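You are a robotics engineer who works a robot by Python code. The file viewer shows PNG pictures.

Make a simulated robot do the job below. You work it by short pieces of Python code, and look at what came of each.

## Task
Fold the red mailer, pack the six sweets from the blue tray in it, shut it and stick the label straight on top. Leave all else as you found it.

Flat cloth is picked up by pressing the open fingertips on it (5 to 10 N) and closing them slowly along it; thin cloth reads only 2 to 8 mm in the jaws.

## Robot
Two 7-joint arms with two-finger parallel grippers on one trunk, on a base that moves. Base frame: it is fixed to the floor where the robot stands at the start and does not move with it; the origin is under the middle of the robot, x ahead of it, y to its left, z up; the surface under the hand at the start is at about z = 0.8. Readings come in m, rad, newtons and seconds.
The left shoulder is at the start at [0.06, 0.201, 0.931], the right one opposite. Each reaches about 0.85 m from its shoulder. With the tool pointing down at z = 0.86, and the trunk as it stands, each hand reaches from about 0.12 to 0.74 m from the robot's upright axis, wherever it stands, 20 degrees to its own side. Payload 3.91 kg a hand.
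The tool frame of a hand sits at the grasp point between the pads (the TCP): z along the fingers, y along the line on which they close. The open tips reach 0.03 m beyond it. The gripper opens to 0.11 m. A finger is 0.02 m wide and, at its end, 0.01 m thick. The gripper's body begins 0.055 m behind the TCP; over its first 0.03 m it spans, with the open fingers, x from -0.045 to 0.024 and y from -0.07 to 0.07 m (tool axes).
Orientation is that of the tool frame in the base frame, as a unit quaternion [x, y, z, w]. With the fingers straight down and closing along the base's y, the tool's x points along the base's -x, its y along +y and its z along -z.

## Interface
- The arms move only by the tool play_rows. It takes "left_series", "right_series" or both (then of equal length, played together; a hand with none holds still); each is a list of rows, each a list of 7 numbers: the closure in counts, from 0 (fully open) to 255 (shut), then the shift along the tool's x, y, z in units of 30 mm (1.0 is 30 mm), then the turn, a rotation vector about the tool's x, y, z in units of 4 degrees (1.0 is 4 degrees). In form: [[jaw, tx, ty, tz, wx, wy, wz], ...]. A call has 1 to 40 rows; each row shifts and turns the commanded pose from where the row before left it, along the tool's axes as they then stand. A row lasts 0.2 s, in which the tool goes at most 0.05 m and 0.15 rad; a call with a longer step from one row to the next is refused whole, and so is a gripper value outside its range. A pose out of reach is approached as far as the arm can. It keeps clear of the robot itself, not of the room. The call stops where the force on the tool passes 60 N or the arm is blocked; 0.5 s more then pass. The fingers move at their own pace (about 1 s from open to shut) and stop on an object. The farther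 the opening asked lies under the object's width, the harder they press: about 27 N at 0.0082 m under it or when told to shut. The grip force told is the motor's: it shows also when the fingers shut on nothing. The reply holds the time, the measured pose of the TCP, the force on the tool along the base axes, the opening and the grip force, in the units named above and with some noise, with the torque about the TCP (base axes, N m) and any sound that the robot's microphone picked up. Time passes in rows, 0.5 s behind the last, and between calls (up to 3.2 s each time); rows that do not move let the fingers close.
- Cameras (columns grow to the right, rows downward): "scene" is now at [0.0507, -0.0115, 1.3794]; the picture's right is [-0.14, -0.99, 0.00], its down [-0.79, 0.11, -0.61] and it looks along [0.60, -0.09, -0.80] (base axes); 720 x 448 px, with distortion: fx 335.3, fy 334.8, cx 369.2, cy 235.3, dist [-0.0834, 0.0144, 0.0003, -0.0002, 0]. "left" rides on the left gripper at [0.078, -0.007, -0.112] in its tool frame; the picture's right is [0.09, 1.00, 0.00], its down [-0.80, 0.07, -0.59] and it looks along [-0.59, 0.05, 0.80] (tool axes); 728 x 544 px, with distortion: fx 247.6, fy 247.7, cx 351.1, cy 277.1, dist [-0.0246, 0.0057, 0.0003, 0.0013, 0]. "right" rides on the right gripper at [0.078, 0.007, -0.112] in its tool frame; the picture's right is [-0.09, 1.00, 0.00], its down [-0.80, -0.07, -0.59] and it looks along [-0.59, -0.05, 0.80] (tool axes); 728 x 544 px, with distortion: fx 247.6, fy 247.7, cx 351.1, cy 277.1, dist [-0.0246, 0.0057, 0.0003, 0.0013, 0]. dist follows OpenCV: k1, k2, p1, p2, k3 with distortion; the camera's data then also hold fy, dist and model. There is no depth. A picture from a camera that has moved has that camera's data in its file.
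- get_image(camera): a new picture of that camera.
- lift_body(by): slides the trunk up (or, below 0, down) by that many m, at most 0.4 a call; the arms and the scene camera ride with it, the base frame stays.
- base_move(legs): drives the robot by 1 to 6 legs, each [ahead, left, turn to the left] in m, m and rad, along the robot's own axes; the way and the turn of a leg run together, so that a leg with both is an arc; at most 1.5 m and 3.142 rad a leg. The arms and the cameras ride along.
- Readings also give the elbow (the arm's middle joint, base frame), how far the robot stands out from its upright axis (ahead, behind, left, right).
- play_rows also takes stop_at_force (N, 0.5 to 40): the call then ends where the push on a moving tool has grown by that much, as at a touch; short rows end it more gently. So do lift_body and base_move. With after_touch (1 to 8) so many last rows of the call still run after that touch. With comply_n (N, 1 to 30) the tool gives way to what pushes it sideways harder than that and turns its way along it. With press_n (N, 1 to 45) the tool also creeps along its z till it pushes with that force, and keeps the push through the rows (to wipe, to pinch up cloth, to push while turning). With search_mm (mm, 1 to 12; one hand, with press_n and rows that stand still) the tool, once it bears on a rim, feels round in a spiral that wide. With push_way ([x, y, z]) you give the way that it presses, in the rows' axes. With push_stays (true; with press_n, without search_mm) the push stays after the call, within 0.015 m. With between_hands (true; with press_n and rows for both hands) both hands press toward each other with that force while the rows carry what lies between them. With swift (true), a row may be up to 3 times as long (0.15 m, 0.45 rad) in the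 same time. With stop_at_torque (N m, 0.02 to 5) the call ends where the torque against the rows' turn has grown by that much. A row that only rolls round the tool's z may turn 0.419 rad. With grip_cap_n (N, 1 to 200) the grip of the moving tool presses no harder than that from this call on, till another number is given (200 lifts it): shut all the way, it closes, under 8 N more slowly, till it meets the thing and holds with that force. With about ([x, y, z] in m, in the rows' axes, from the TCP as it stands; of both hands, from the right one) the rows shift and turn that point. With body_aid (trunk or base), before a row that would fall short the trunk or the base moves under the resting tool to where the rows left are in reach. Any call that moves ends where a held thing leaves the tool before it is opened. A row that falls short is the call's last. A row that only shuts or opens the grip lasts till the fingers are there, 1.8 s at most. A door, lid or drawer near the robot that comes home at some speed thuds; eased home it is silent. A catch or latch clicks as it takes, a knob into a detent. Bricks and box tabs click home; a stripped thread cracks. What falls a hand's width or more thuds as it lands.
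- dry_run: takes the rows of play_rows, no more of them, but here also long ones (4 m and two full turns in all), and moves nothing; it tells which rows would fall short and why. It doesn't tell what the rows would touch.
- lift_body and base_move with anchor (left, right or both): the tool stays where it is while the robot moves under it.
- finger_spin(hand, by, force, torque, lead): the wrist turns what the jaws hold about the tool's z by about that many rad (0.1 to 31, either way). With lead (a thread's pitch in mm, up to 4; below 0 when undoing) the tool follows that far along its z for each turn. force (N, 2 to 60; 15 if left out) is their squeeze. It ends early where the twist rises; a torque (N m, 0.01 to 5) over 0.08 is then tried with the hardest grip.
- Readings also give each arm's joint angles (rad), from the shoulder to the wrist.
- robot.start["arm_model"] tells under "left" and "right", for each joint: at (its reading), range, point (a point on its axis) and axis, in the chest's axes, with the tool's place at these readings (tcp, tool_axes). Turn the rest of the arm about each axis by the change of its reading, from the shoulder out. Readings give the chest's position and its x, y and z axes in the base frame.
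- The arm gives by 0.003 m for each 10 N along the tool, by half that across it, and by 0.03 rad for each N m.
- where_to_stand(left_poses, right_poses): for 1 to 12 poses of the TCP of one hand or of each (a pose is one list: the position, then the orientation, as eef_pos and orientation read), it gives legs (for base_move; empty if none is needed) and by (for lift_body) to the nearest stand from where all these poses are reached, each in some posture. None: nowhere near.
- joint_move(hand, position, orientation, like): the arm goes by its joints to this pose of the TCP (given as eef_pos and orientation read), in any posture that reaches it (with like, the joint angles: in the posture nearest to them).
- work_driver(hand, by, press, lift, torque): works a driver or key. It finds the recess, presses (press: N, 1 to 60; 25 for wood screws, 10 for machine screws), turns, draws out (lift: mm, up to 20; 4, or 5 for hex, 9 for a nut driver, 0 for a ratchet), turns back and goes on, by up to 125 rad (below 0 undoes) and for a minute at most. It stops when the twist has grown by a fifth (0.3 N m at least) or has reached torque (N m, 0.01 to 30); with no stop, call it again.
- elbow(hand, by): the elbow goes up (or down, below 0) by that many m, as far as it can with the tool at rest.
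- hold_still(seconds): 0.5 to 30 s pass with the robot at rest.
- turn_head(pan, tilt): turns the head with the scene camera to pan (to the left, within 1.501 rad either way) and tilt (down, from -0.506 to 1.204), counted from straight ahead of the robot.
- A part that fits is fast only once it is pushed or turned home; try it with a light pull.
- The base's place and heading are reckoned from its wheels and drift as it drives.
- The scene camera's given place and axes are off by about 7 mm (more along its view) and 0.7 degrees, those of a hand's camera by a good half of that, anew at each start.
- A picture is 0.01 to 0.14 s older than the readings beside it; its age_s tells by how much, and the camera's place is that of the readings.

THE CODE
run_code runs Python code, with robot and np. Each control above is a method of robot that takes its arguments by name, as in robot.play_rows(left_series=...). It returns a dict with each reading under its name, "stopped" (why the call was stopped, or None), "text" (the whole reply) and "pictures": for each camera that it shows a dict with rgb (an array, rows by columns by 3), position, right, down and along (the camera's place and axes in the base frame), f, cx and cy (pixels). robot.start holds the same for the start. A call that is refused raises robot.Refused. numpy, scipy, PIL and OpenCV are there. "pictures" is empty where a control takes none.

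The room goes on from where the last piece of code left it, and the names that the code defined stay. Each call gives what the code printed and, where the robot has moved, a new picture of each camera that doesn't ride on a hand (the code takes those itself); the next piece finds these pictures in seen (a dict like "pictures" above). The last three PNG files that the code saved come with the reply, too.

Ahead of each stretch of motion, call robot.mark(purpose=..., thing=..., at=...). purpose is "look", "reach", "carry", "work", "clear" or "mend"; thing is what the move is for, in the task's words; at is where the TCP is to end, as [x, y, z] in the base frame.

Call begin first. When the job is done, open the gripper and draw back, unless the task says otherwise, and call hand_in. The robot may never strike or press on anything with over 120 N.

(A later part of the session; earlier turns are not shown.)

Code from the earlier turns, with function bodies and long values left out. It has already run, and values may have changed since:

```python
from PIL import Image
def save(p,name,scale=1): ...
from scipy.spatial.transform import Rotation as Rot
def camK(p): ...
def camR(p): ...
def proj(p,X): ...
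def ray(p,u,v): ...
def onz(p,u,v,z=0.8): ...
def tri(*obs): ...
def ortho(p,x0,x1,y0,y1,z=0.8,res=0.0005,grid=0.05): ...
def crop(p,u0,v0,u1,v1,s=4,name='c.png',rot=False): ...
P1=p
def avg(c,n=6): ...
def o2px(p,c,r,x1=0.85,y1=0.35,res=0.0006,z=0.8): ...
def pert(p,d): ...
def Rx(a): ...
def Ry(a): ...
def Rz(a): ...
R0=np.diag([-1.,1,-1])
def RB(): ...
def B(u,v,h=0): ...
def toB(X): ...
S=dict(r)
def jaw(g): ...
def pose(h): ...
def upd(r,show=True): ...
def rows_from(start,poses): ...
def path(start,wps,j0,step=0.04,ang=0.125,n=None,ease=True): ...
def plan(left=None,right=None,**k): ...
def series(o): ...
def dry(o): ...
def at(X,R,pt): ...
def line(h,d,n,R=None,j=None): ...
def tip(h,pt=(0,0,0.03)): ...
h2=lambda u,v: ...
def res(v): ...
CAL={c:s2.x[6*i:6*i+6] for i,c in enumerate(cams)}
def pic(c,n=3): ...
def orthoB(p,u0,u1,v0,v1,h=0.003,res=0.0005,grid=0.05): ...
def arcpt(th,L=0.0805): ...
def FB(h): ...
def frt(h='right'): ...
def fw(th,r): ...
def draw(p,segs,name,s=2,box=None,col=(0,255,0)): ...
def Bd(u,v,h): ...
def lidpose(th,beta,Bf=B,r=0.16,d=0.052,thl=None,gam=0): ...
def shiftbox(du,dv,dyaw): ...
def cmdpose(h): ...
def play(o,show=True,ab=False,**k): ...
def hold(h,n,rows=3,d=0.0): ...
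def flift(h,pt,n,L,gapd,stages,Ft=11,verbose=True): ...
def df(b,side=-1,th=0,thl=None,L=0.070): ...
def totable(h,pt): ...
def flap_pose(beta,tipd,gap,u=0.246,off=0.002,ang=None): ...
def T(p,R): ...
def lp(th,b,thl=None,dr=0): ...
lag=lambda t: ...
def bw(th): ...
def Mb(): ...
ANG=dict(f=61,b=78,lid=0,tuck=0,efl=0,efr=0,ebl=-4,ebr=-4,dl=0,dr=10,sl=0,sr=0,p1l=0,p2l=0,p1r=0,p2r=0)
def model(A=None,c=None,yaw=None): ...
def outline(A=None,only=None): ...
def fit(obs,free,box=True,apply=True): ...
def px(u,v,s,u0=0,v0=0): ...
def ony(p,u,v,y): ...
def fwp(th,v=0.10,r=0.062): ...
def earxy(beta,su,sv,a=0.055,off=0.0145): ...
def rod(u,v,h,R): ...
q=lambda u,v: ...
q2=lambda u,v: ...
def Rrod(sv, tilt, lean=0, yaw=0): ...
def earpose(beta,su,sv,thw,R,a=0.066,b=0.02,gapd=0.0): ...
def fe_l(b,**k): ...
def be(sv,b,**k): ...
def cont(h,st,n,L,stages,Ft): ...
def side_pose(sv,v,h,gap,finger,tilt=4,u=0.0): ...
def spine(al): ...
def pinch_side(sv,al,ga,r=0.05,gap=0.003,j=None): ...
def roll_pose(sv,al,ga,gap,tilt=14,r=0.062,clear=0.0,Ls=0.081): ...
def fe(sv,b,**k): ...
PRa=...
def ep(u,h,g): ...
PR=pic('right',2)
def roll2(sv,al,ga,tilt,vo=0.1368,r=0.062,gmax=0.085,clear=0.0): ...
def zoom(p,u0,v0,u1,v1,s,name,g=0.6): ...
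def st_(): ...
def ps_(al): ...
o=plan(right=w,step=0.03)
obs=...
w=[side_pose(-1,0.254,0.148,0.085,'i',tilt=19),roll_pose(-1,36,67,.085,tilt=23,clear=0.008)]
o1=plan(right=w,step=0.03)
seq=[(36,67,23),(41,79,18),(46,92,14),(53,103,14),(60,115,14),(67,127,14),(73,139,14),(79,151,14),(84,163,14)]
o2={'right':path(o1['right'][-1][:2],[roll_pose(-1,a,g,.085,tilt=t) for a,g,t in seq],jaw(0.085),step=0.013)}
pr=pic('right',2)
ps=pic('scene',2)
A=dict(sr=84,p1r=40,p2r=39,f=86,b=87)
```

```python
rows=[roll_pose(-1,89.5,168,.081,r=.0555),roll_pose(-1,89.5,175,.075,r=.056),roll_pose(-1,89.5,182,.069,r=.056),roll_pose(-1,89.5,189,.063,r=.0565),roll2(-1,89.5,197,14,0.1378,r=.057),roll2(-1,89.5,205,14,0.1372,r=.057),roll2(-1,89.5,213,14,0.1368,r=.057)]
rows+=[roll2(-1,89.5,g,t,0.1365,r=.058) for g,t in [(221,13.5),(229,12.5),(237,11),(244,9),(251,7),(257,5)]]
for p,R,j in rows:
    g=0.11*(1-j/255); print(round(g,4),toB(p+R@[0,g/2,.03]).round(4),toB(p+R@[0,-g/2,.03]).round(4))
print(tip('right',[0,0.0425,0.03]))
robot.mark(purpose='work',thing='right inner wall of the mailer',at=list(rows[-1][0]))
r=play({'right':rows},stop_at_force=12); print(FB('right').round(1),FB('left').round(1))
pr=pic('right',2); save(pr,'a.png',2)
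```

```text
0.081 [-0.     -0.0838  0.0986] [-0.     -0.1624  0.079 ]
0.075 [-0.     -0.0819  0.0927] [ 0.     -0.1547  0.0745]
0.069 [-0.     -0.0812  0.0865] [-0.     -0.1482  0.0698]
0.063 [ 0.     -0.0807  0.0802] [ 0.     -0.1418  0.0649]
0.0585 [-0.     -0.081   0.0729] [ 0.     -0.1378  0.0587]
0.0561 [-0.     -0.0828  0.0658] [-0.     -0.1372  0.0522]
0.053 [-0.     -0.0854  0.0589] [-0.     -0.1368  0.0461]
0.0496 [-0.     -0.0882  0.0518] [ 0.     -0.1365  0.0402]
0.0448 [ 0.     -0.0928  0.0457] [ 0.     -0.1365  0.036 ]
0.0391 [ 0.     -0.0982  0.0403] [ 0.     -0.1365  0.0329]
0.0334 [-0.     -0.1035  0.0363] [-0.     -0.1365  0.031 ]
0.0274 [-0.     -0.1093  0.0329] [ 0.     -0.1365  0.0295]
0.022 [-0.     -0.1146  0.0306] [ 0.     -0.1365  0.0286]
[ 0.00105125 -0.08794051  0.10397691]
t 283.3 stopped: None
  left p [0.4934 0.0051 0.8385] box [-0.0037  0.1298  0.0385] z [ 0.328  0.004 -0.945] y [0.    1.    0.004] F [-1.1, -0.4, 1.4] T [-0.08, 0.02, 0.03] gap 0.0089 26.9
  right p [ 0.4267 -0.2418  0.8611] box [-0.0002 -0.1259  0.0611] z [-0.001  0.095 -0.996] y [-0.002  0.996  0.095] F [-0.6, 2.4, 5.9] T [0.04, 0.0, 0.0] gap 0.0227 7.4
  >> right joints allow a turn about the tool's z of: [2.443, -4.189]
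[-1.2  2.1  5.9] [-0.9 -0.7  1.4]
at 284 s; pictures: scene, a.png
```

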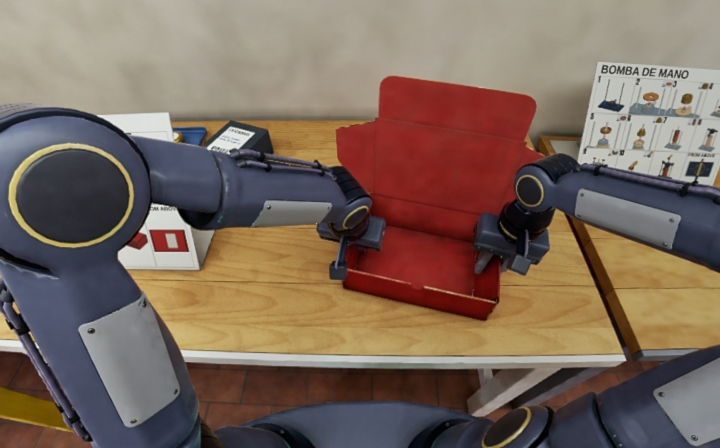

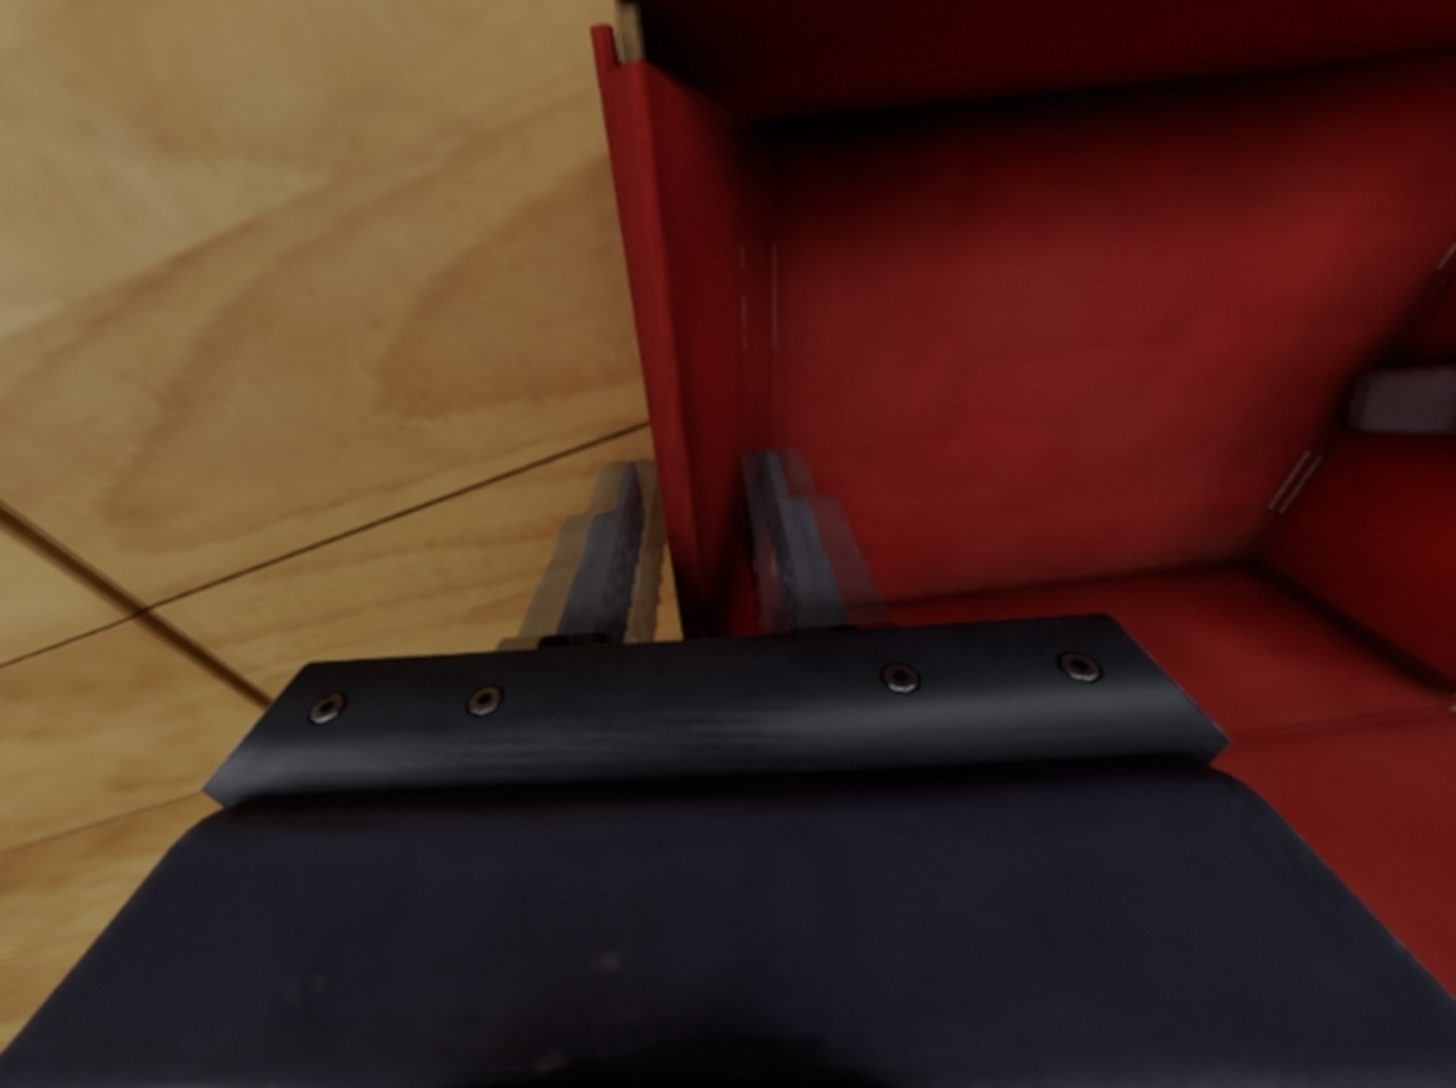

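```python
def lp(v,h,t,lean,j):
    R=RB()@Rx(t)@Ry(-lean)@R0; return at(B(0.0,-v,h),R,[0,0,0.028]),R,j
rows=[lp(0.1268,0.030,4,5,jaw(0.018)),lp(0.1285,0.029,2.5,11,jaw(0.014)),lp(0.1298,0.028,1,17,jaw(0.010)),lp(0.1303,0.028,0,21,jaw(0.006))]+[lp(0.1303,0.028,0,21,255)]*3
robot.mark(purpose='work',thing='right inner wall of the mailer',at=list(rows[-1][0]))
r=play({'right':rows},grip_cap_n=200)
def st_(h):
    p0,R=pose(h); print(FB(h).round(1),(RB().T@S[h+'_wrist_torque']).round(2),'palm',toB(p0+R@[0.024,0,-0.055]).round(4),'tip',toB(p0+R@[0.01,0,0.03]).round(4))
st_('right')
if S['right_finger_gap']<0.0097:
    p0,R=pose('right'); hp=toB(p0+R@[0.024,0,-0.055])[2]
    hs=[hp,hp-0.005,0.090,0.086,0.082,0.078,0.074,0.071,0.0695,0.0695]
    rows=[(p0+[0,0,h-hp],R,255) for h in hs]
    r=play({'right':rows},grip_cap_n=4); st_('right')
pr=pic('right',3); save(pr,'a.png',1.5); zoom(pr,310,140,410,260,9,'b.png')
```

```text
t 286.8 stopped: None
  left p [0.4934 0.0048 0.8385] box [-0.0037  0.1295  0.0385] z [ 0.328  0.004 -0.945] y [0.    1.    0.004] F [0.0, -2.6, 3.9] T [0.21, 1.29, -0.07] gap 0.009 26.7
  right p [ 0.416  -0.2444  0.8543] box [-0.0098 -0.1313  0.0543] z [ 0.356 -0.001 -0.935] y [-0.004  1.    -0.003] F [1.2, 0.7, 3.2] T [-0.29, -0.65, -0.1] gap 0.0085 26.6
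  >> right joints allow a turn about the tool's z of: [1.92, -4.363]
[1.  1.  3.2] [-0.1 -0.7 -0.1] palm [-0.0518 -0.1314  0.0972] tip [-0.0085 -0.1314  0.0227]
t 288.9 stopped: None
  left p [0.4932 0.0052 0.8394] box [-0.004   0.1299  0.0394] z [ 0.326  0.002 -0.945] y [-0.003  1.     0.001] F [-0.1, -0.4, 2.5] T [0.1, 0.58, 0.12] gap 0.0089 26.7
  right p [ 0.414  -0.2419  0.837 ] box [-0.0124 -0.1295  0.037 ] z [ 0.321 -0.003 -0.947] y [-0.     1.    -0.003] F [-0.7, -5.1, 44.2] T [0.35, 1.52, 0.05] gap 0.0101 3.1
  >> right joints allow a turn about the tool's z of: [1.745, -4.363]
  >> heard: click, click
[ 0.7 -5.1 44.2] [-0.08  1.56  0.05] palm [-0.0528 -0.1294  0.0814] tip [-0.0122 -0.1296  0.0054]
at 291 s; pictures: scene, a.png, b.png
```

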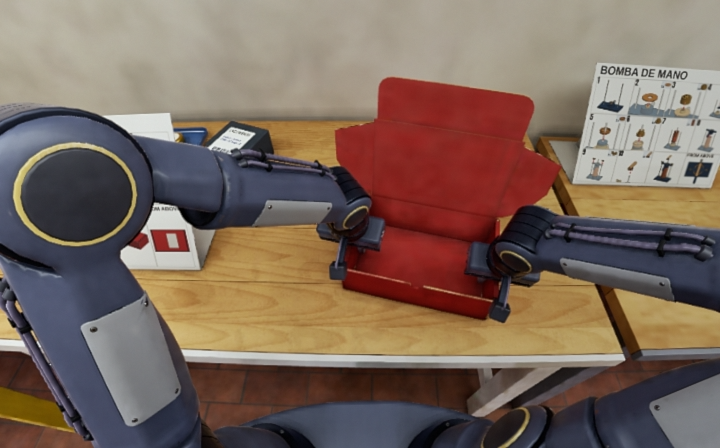

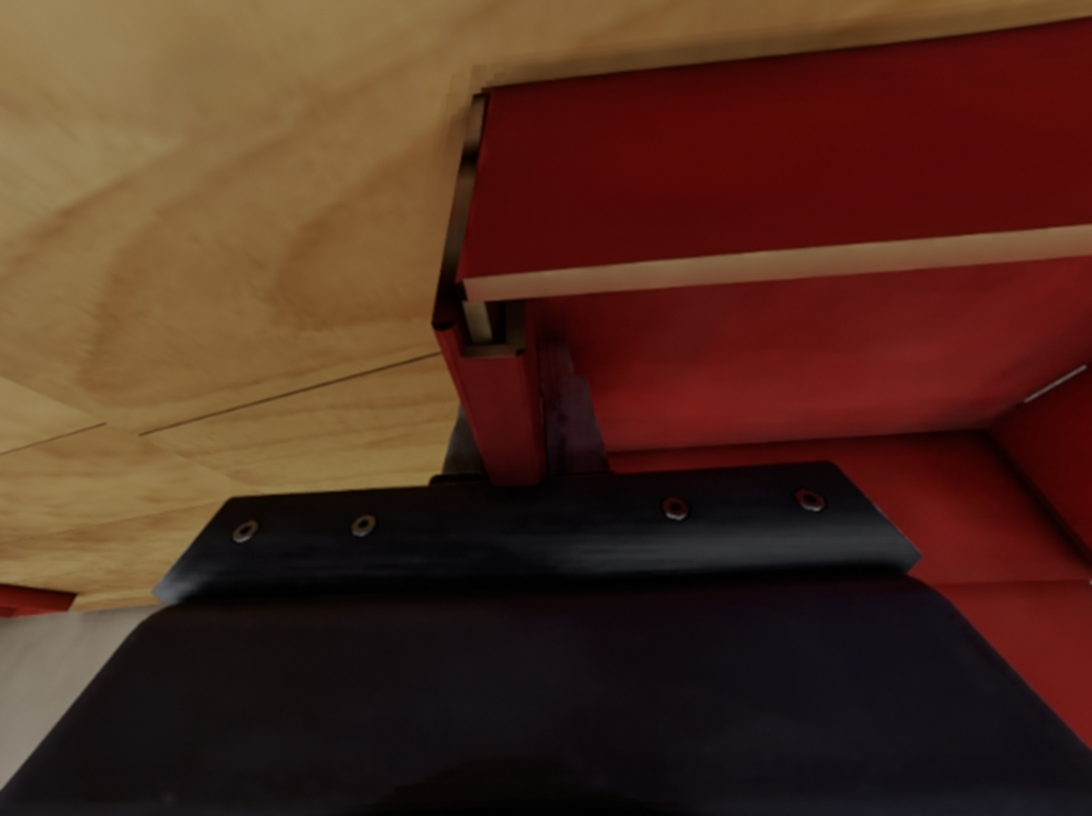

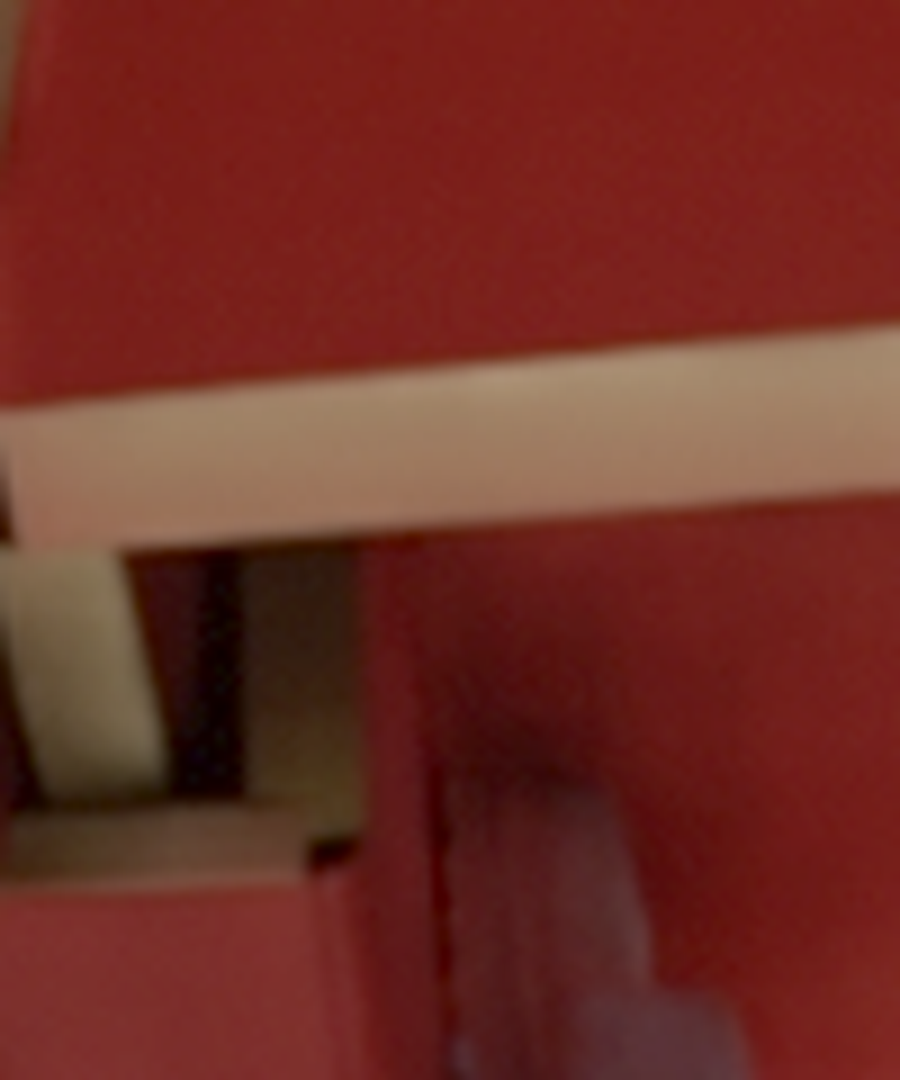

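```python
ANG.update(sr=90,p1r=90,p2r=90,efr=90,ebr=90,f=87,b=87)
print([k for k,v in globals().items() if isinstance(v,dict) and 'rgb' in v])
for k,v in list(globals().items()):
    if isinstance(v,dict) and 'rgb' in v:
        uv=proj(v,[[0.8,0.5,0.83]])[0]; print(k,v['rgb'].shape,np.round(v['position'],3),uv.round())
ps=pic('scene',4); crop(ps,130,95,290,200,8,'a.png')
p0s=robot.start['pictures']; print(p0s.keys())
save(p0s['scene'],'b.png',2)
```

```text
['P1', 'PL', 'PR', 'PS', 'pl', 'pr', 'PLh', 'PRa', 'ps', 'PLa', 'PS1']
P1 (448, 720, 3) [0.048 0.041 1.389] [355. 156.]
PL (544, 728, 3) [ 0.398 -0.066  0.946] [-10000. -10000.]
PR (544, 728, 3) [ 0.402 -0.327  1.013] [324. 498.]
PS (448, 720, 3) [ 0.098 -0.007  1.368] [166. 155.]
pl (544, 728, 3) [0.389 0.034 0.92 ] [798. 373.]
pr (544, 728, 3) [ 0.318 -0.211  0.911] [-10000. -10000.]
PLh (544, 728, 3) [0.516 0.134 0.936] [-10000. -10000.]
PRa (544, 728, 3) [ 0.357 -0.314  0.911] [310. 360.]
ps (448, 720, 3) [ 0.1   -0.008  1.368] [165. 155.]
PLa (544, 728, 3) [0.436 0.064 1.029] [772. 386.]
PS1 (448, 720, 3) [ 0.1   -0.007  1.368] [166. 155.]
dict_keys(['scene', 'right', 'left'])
at 295 s; pictures: a.png, b.png
```

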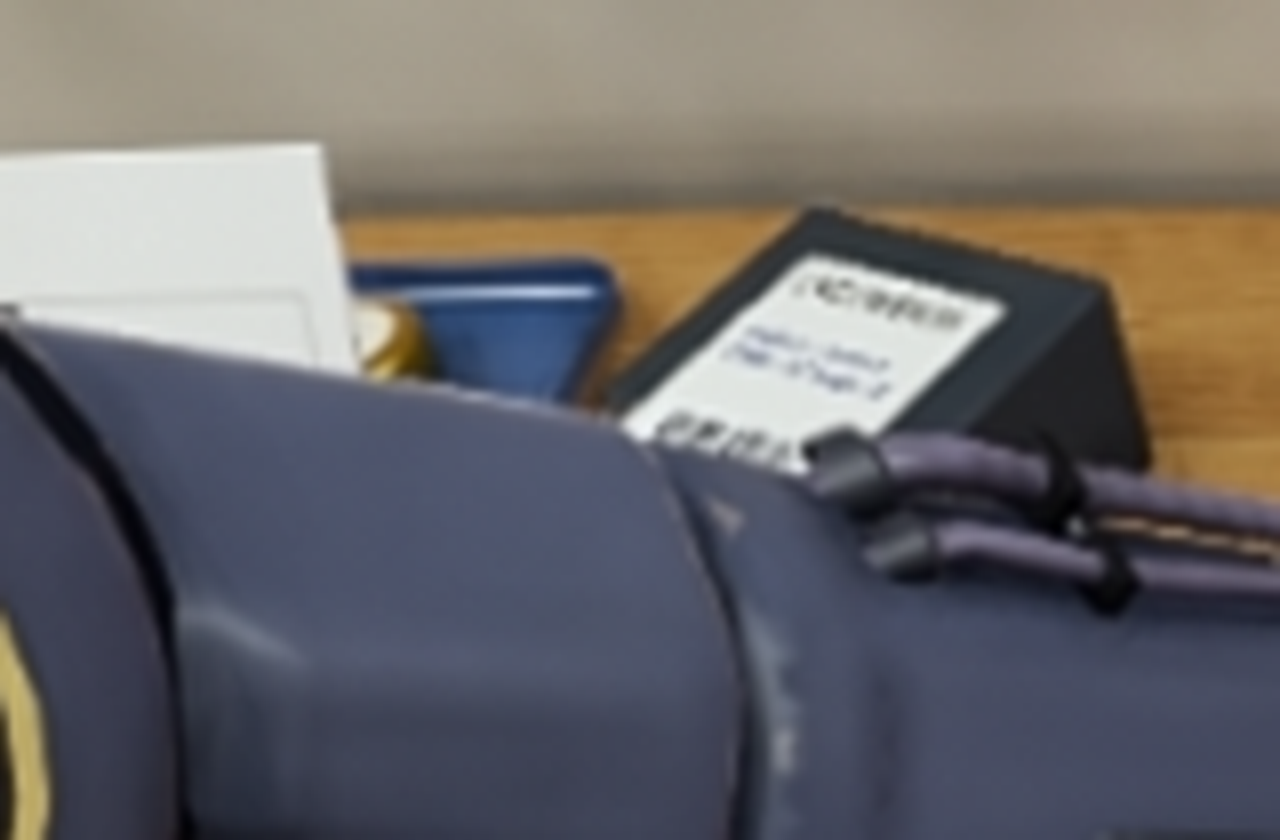

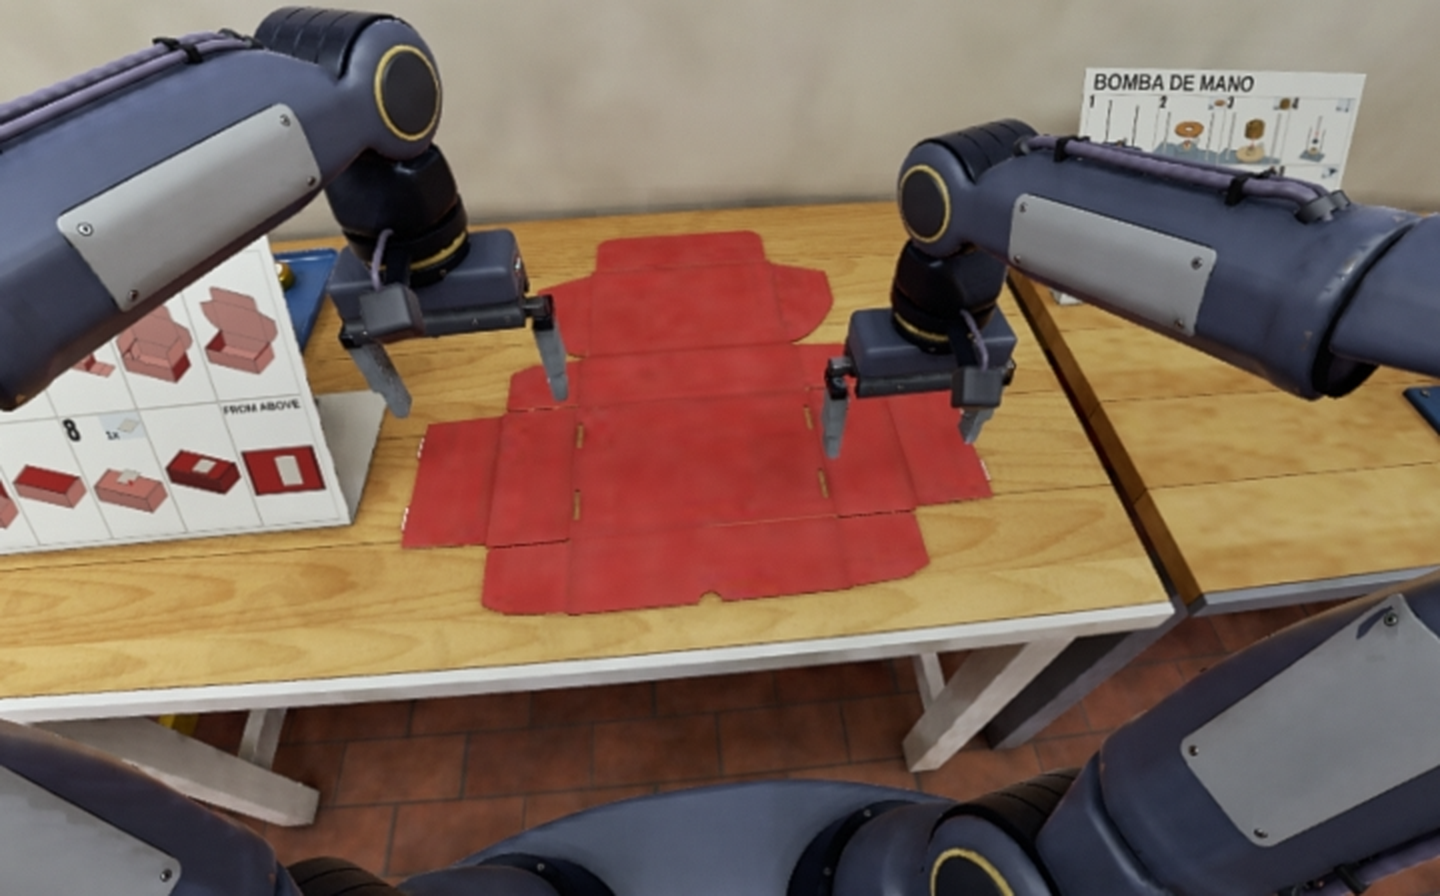

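```python
crop(PR,230,440,430,544,6,'a.png',rot=True); crop(PRa,220,310,400,400,7,'b.png',rot=True); save(P1,'c.png',2)
s0=pert(p0s['scene'],CAL['scene'])
for uv in [(335,250),(303,357),(275,253)]: print(onz(s0,*px(*uv,2),0.82).round(3))
print(onz(ps,*px(610,262,8,130,95),0.825).round(3),onz(ps,*px(385,335,8,130,95),0.83).round(3))
```

```text
[0.93  0.436 0.82 ]
[0.706 0.423 0.82 ]
[0.94  0.525 0.82 ]
[0.926 0.432 0.825] [0.88  0.496 0.83 ]
at 295 s; pictures: a.png, b.png, c.png
```

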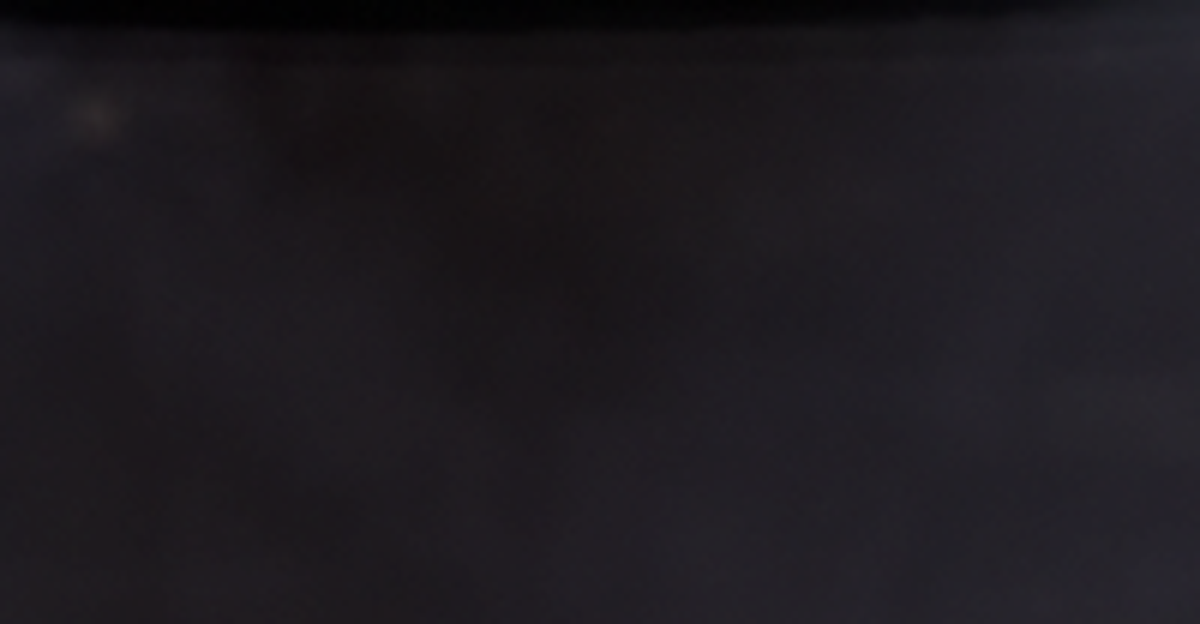

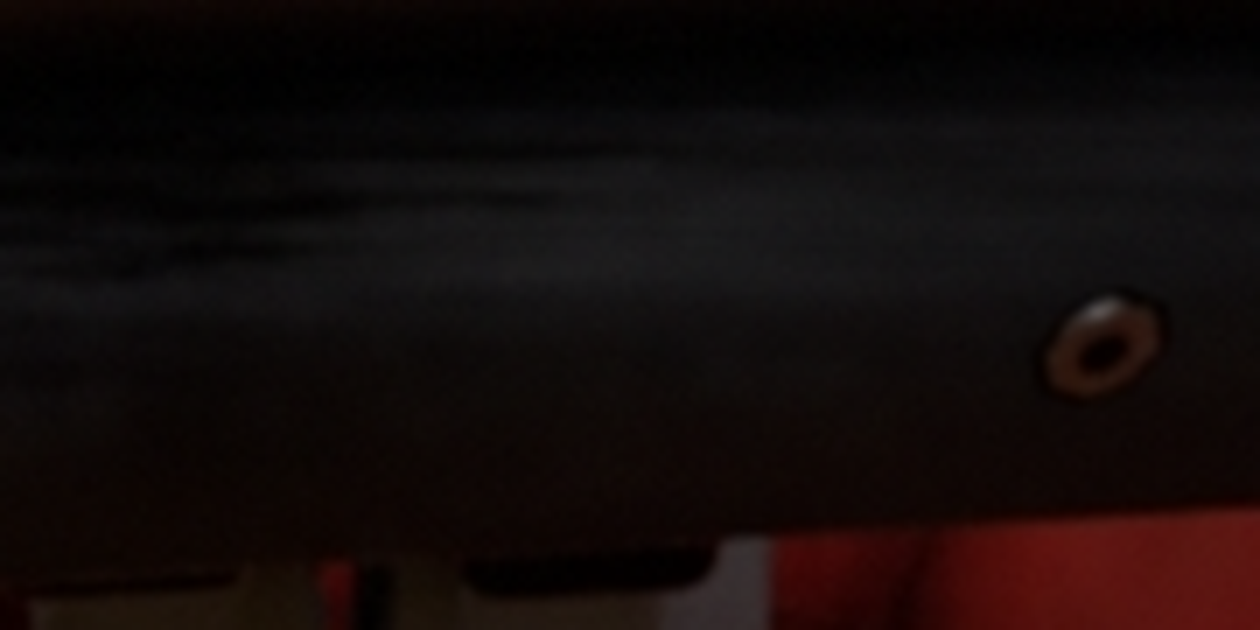

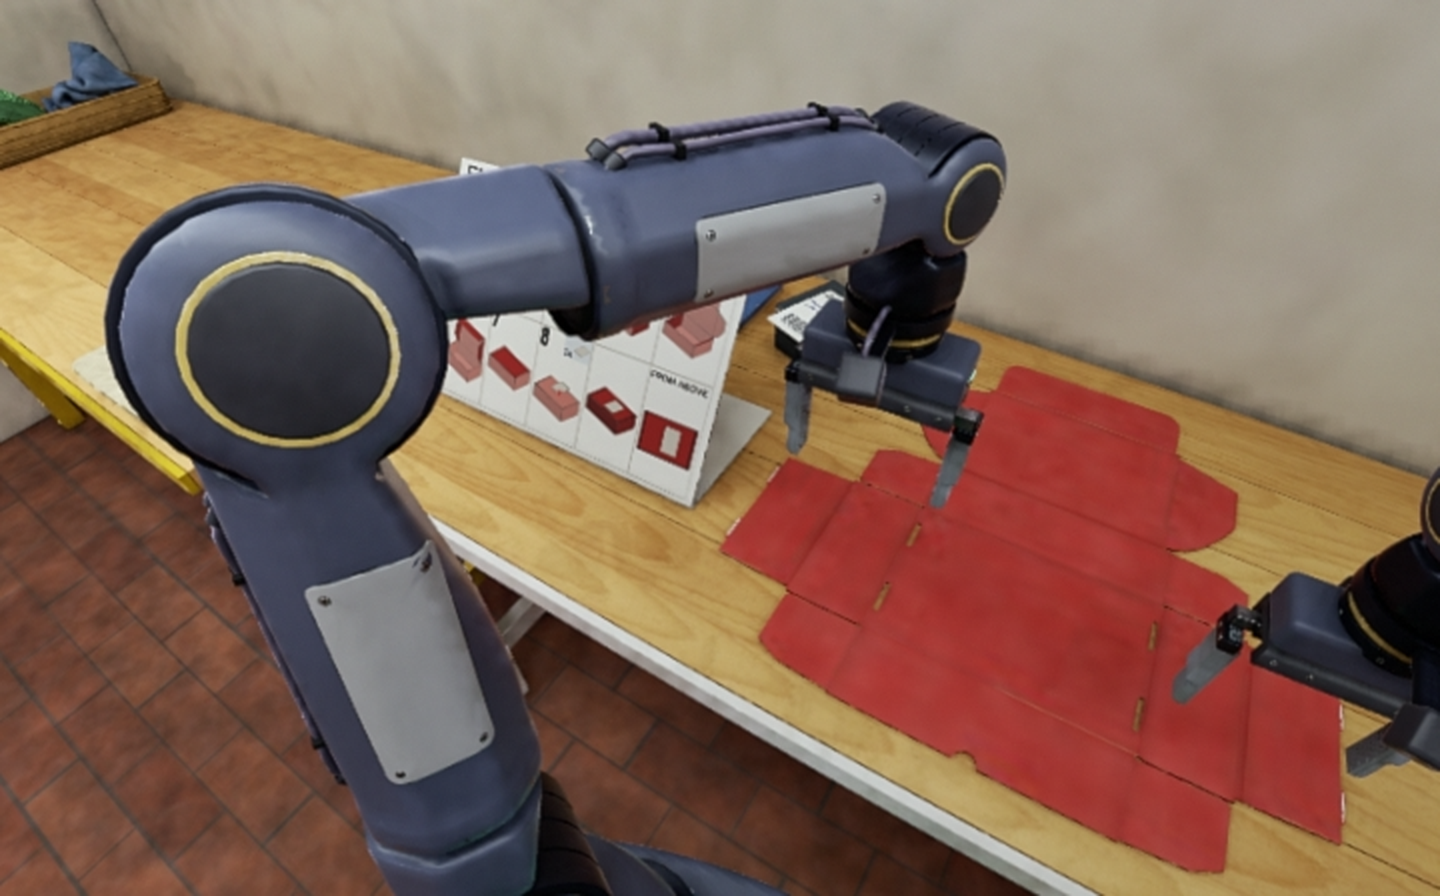

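```python
AM=robot.start['arm_model']
import pprint; pprint.pprint(AM['left'],width=200)
print(robot.start['text'])
def qd(R): return list(Rot.from_matrix(R).as_quat())
for poses in ([[0.88,0.51,0.84]],[[0.88,0.51,0.84],[0.88,0.68,0.84],[0.75,0.68,0.84],[0.75,0.5,0.84]],[[0.88,0.51,0.84],[0.88,0.68,0.84],[0.75,0.68,0.84],[0.46,0.1,0.84]],[[0.88,0.51,0.84],[0.88,0.68,0.84],[0.46,-0.2,0.84]]):
    r=robot.where_to_stand(left_poses=[p+qd(R0) for p in poses]); print(r['text'])
```

```text
{'at': [-0.46164, 0.29706, -0.03194, 1.49906, -0.30823, 1.49871, 0.4756],
 'axis': [[-0.0014, 0.3431, 0.9393], [0.4459, 0.841, -0.3065], [-0.2607, -0.2056, -0.9433], [0.4183, 0.8565, -0.3023], [-0.8866, 0.4574, 0.0693], [0.4586, 0.8887, 0.0004], [-0.0025, 0.0009, 1.0]],
 'point': [[0.0588, 0.1464, -0.1509], [0.0586, 0.2016, 0.0003], [0.0851, 0.2224, 0.0959], [0.1467, 0.2711, 0.3191], [0.2353, 0.2254, 0.3122], [0.4233, 0.1284, 0.2975], [0.4235, 0.1283, 0.2275]],
 'range': [[-2.25147, 2.25147], [-1.46608, 2.05949], [-2.56563, 2.56563], [0.03491, 2.6529], [-2.86234, 2.86234], [-2.00713, 2.00713], [-3.00197, 3.00197]],
 'slides': [False, False, False, False, False, False, False],
 'tcp': [0.4239, 0.1282, 0.0925],
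 'tool_axes': [[-1.0, 0.0007, -0.0025], [0.0007, 1.0, -0.0009], [0.0025, -0.0009, -1.0]]}
t: 0.0
left_eef_pos: [0.4272, 0.1271, 1.0216]
left_orientation: [0.0, 1.0, 0.0, 0.001]
left_contact_force: [-0.4, 0.2, 0.9]
left_wrist_torque: [-0.01, -0.04, 0.01]
left_finger_gap: 0.11
left_grip_force: 0.1
left_joint angles: [-0.461, 0.297, -0.031, 1.499, -0.309, 1.499, 0.476]
left_elbow: [0.1491, 0.2726, 1.2511]
right_eef_pos: [0.3969, -0.206, 0.9542]
right_orientation: [0.0, 1.0, 0.0, -0.001]
right_contact_force: [0.6, 0.8, 0.0]
right_wrist_torque: [0.0, 0.02, 0.03]
right_finger_gap: 0.1099
right_grip_force: 0.2
right_joint angles: [-0.154, 0.161, 0.079, 1.798, -0.368, 1.286, 0.353]
right_elbow: [0.1105, -0.3108, 1.2471]
trunk travel left (down, up): [-0.375, 0.215]
robot x, y, heading: [-0.0003, -0.0024, -0.004]
stands out: [0.477, 0.287, 0.343, 0.378]
chest position: [0.0008, 0.0003, 0.9311]
chest axes: [[1.0, 0.0, -0.0015], [0.0, 1.0, 0.0002], [0.0015, -0.0002, 1.0]]
head pan, tilt: [-0.141, 0.92]
legs: [[0.225, 0.3, 0.0], [0.0, 0.0, -0.524]]
by: -0.1
legs: [[0.225, 0.375, 0.0], [0.0, 0.0, -0.524]]
by: -0.1
legs: [[0.225, 0.3, 0.0], [0.0, 0.0, -0.524]]
by: -0.1
legs: [[0.15, 0.3, 0.0], [0.0, 0.0, -1.047]]
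by: 0.2
at 299 s; pictures: scene
```

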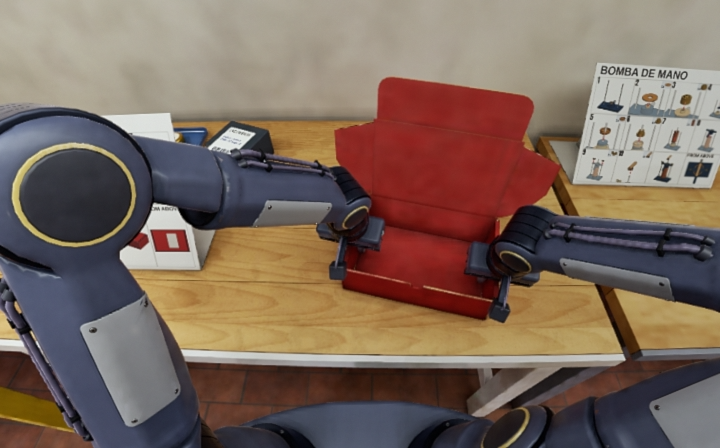

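```python
for uv in [(318,795),(310,825),(262,770),(240,760),(912,765),(950,760),(1000,745)]:
    print(uv,onz(s0,*px(*uv,2),0.0).round(3))
ps=pic('scene',3)
im=ps['rgb'].astype(float); Image.fromarray((255*(im/255)**0.6).astype(np.uint8)).resize((1440,896),Image.LANCZOS).save('a.png')
for nm,p,f in (('PR',PR,'b.png'),('PRa',PRa,'c.png')):
    im=p['rgb'].astype(float); Image.fromarray((255*(im/255)**0.5).astype(np.uint8)).resize((1456,1088),Image.LANCZOS).save(f)
    print(nm,p['position'],p['along'],p['right'])
```

```text
(318, 795) [0.406 0.753 0.   ]
(310, 825) [0.352 0.758 0.   ]
(262, 770) [0.465 0.878 0.   ]
(240, 760) [0.49  0.929 0.   ]
(912, 765) [ 0.311 -0.398  0.   ]
(950, 760) [ 0.308 -0.475  0.   ]
(1000, 745) [ 0.32  -0.584  0.   ]
PR [ 0.40153089 -0.32746489  1.01258723] [ 0.21684803  0.55351833 -0.80411093] [-0.93473459  0.35526703 -0.00752203]
PRa [ 0.35690515 -0.31361337  0.91099144] [ 0.29244492  0.87155888 -0.39352394] [-0.94027897  0.33704494  0.04770919]
at 302 s; pictures: a.png, b.png, c.png
```

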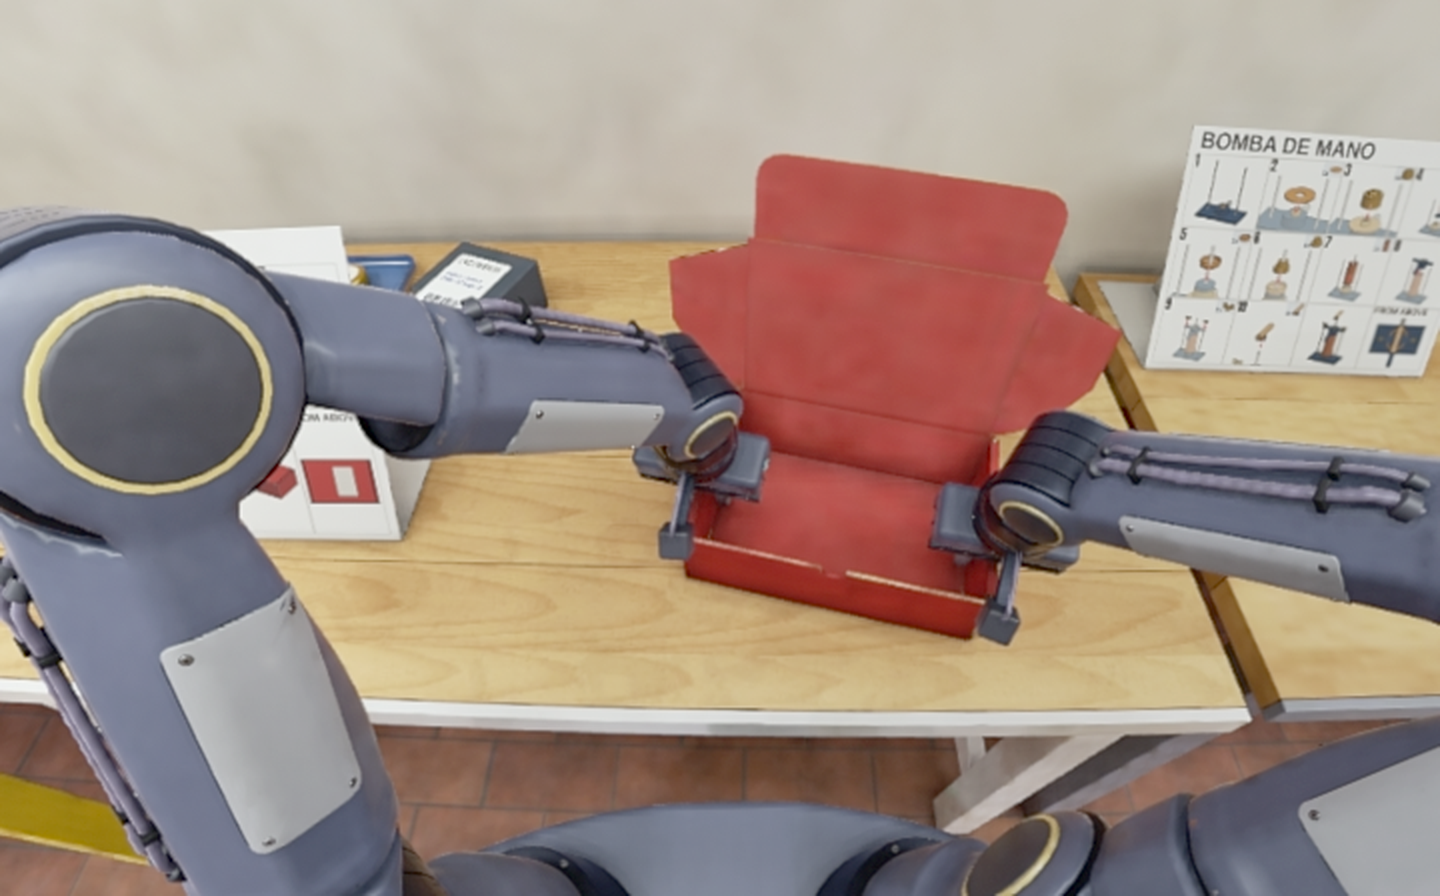

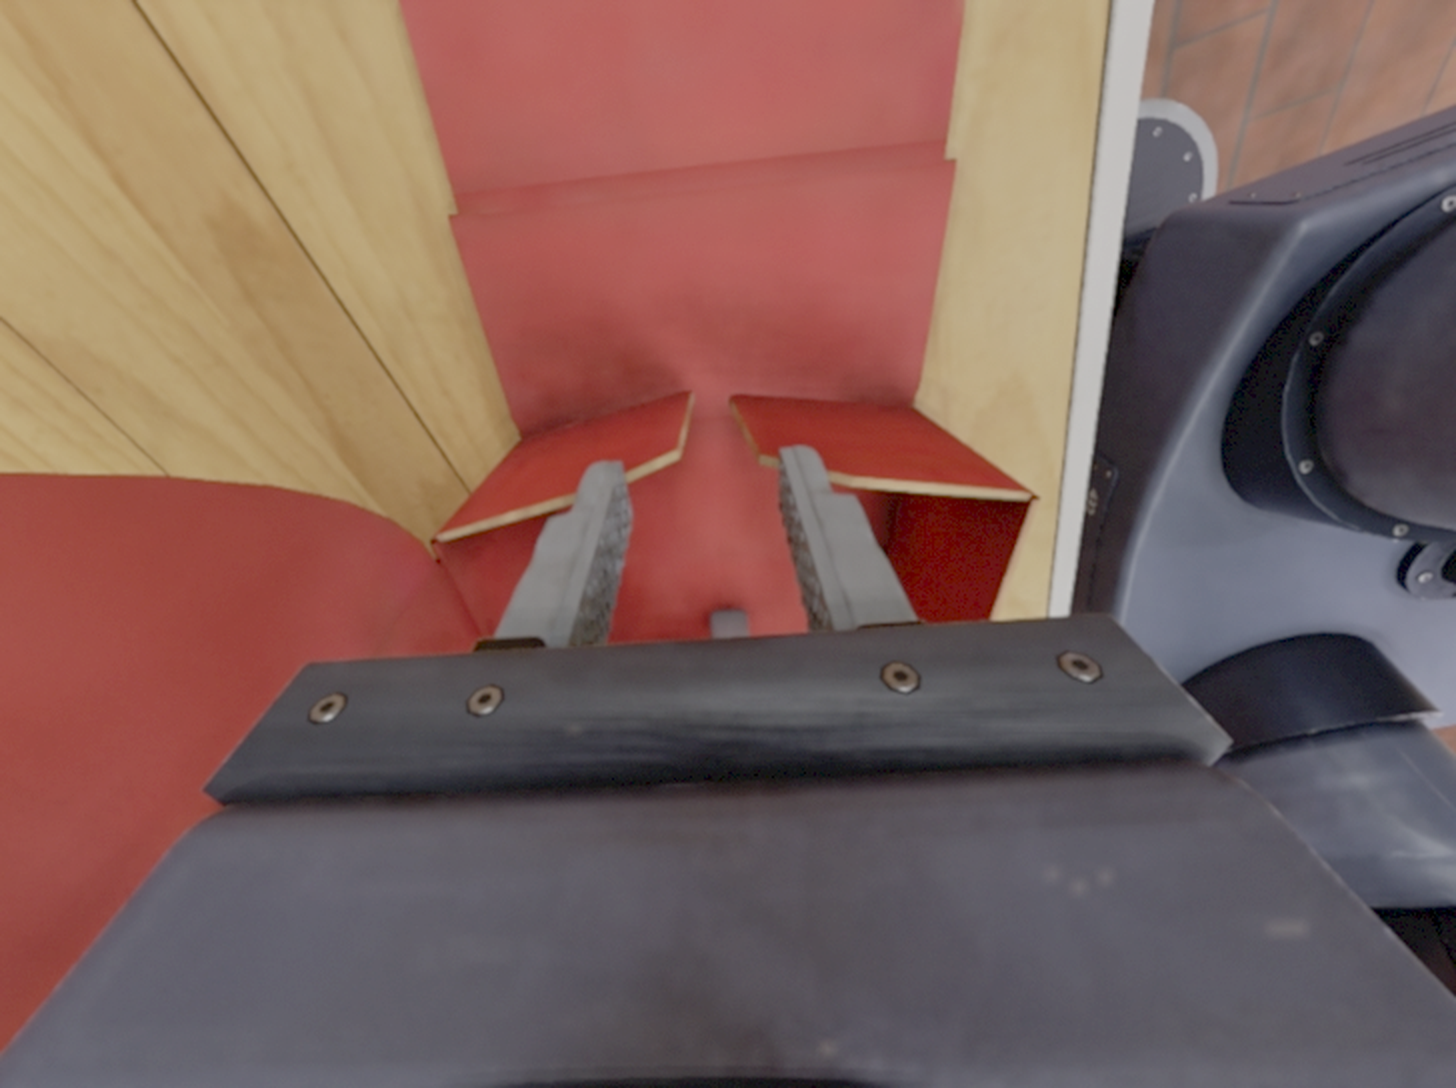

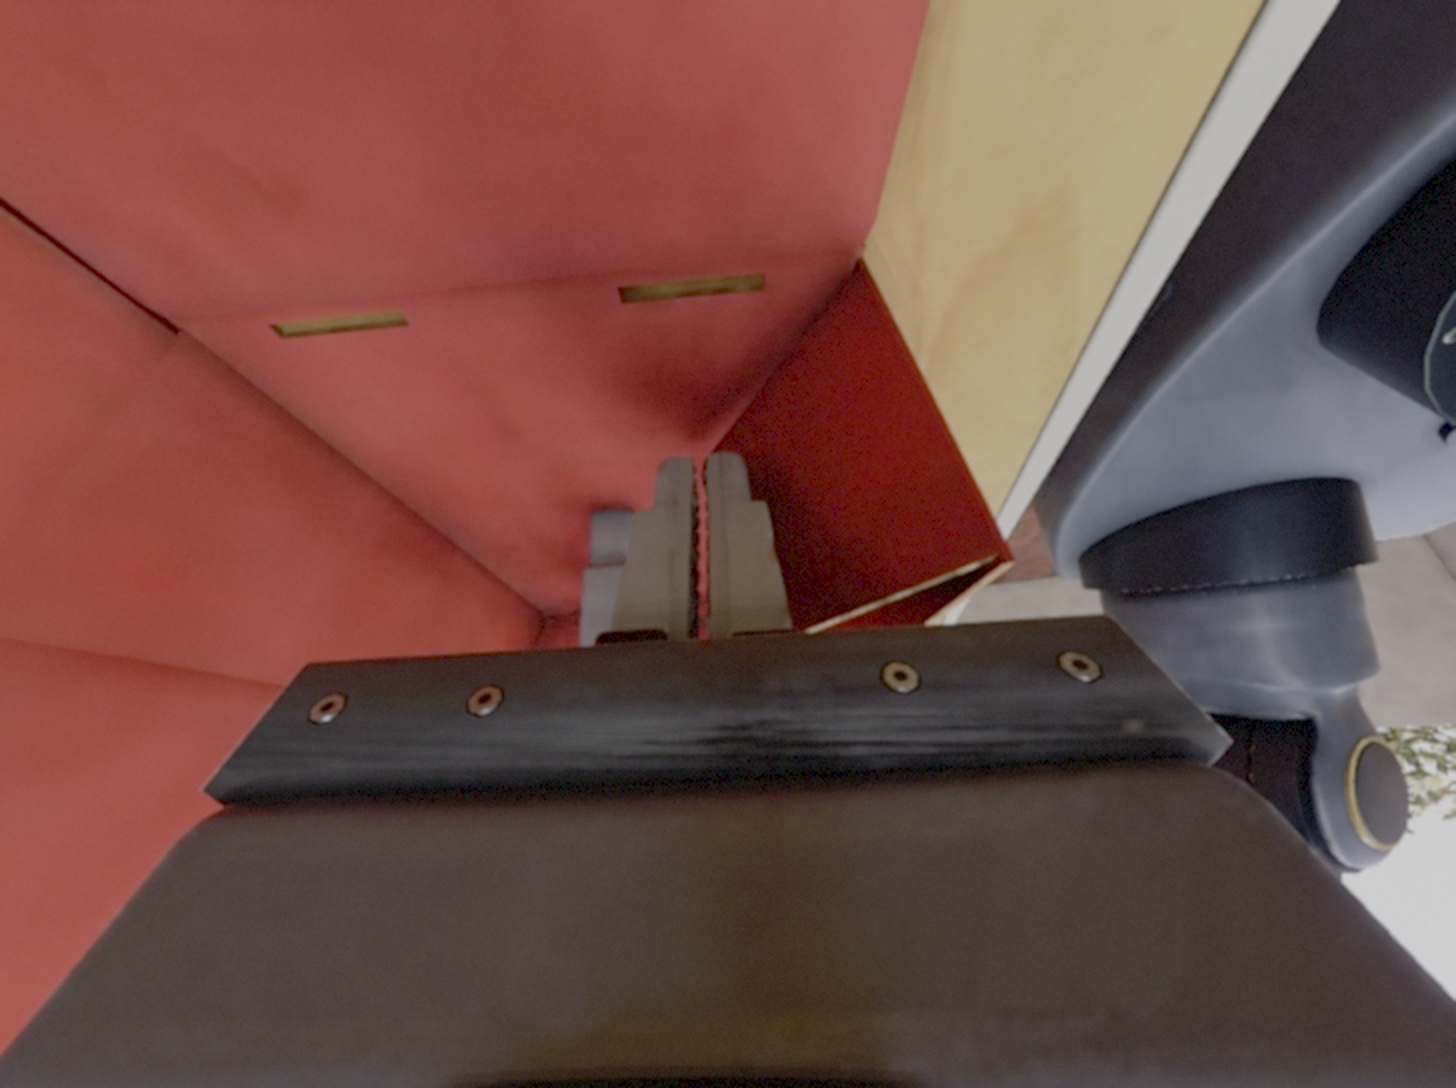

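```python
def onx(p,u,v,x):
    r=ray(p,u,v); return p['position']+r*(x-p['position'][0])/r[0]
for z in (0.70,0.72,0.74,0.76,0.78):
    c=onz(PR,*px(1303,225,2),z); b=onx(PR,*px(1170,212,2),c[0]); b2=ony(PR,*px(1170,212,2),c[1])
    print(z,'top corner',c.round(3),'bottom',b.round(3),b2.round(3),'front mid PR',onz(PR,*px(1130,560,2),z).round(3),'PRa',onz(PRa,*px(1200,300,2),z).round(3),'scene',onz(ps,*px(715,802,2),z).round(3),onz(ps,*px(500,845,2),z).round(3))
for z in (0.15,0.25): print('pod',onz(PR,*px(1160,100,2),z).round(3),onz(PR,*px(1215,170,2),z).round(3))
# right arm base ring: axis point from the model
a=np.array(AM['right']['point'][0]); d=np.array(AM['right']['axis'][0]); print(a,d)
print(proj(PR,np.array([0.045,0,0.931])+a),proj(PRa,np.array([0.045,0,0.931])+np.array(AM['left']['point'][0])))
```

```text
0.7 top corner [ 0.111 -0.205  0.7  ] bottom [ 0.111 -0.208  0.607] [ 0.102 -0.205  0.594] front mid PR [0.17  0.011 0.7  ] PRa [ 0.163 -0.051  0.7  ] scene [0.232 0.009 0.7  ] [0.198 0.204 0.7  ]
0.72 top corner [ 0.13  -0.213  0.72 ] bottom [ 0.13  -0.216  0.633] [ 0.122 -0.213  0.621] front mid PR [ 0.185 -0.011  0.72 ] PRa [ 0.181 -0.076  0.72 ] scene [0.228 0.009 0.72 ] [0.195 0.198 0.72 ]
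0.74 top corner [ 0.148 -0.22   0.74 ] bottom [ 0.148 -0.224  0.659] [ 0.141 -0.22   0.648] front mid PR [ 0.2   -0.033  0.74 ] PRa [ 0.2   -0.101  0.74 ] scene [0.224 0.008 0.74 ] [0.192 0.191 0.74 ]
0.76 top corner [ 0.167 -0.228  0.76 ] bottom [ 0.167 -0.231  0.685] [ 0.16  -0.228  0.675] front mid PR [ 0.215 -0.054  0.76 ] PRa [ 0.218 -0.126  0.76 ] scene [0.22  0.008 0.76 ] [0.189 0.185 0.76 ]
0.78 top corner [ 0.186 -0.236  0.78 ] bottom [ 0.186 -0.239  0.711] [ 0.179 -0.236  0.701] front mid PR [ 0.229 -0.076  0.78 ] PRa [ 0.237 -0.151  0.78 ] scene [0.216 0.007 0.78 ] [0.186 0.179 0.78 ]
pod [-0.183 -0.215  0.15 ] [-0.266 -0.107  0.15 ]
pod [-0.115 -0.228  0.25 ] [-0.188 -0.133  0.25 ]
[ 0.0588 -0.1461 -0.1508] [ 0.0014  0.3427 -0.9395]
[[726.53335972 184.448298  ]] [[600.25646675 276.87747807]]
at 302 s; pictures: none, as the robot has not moved
```

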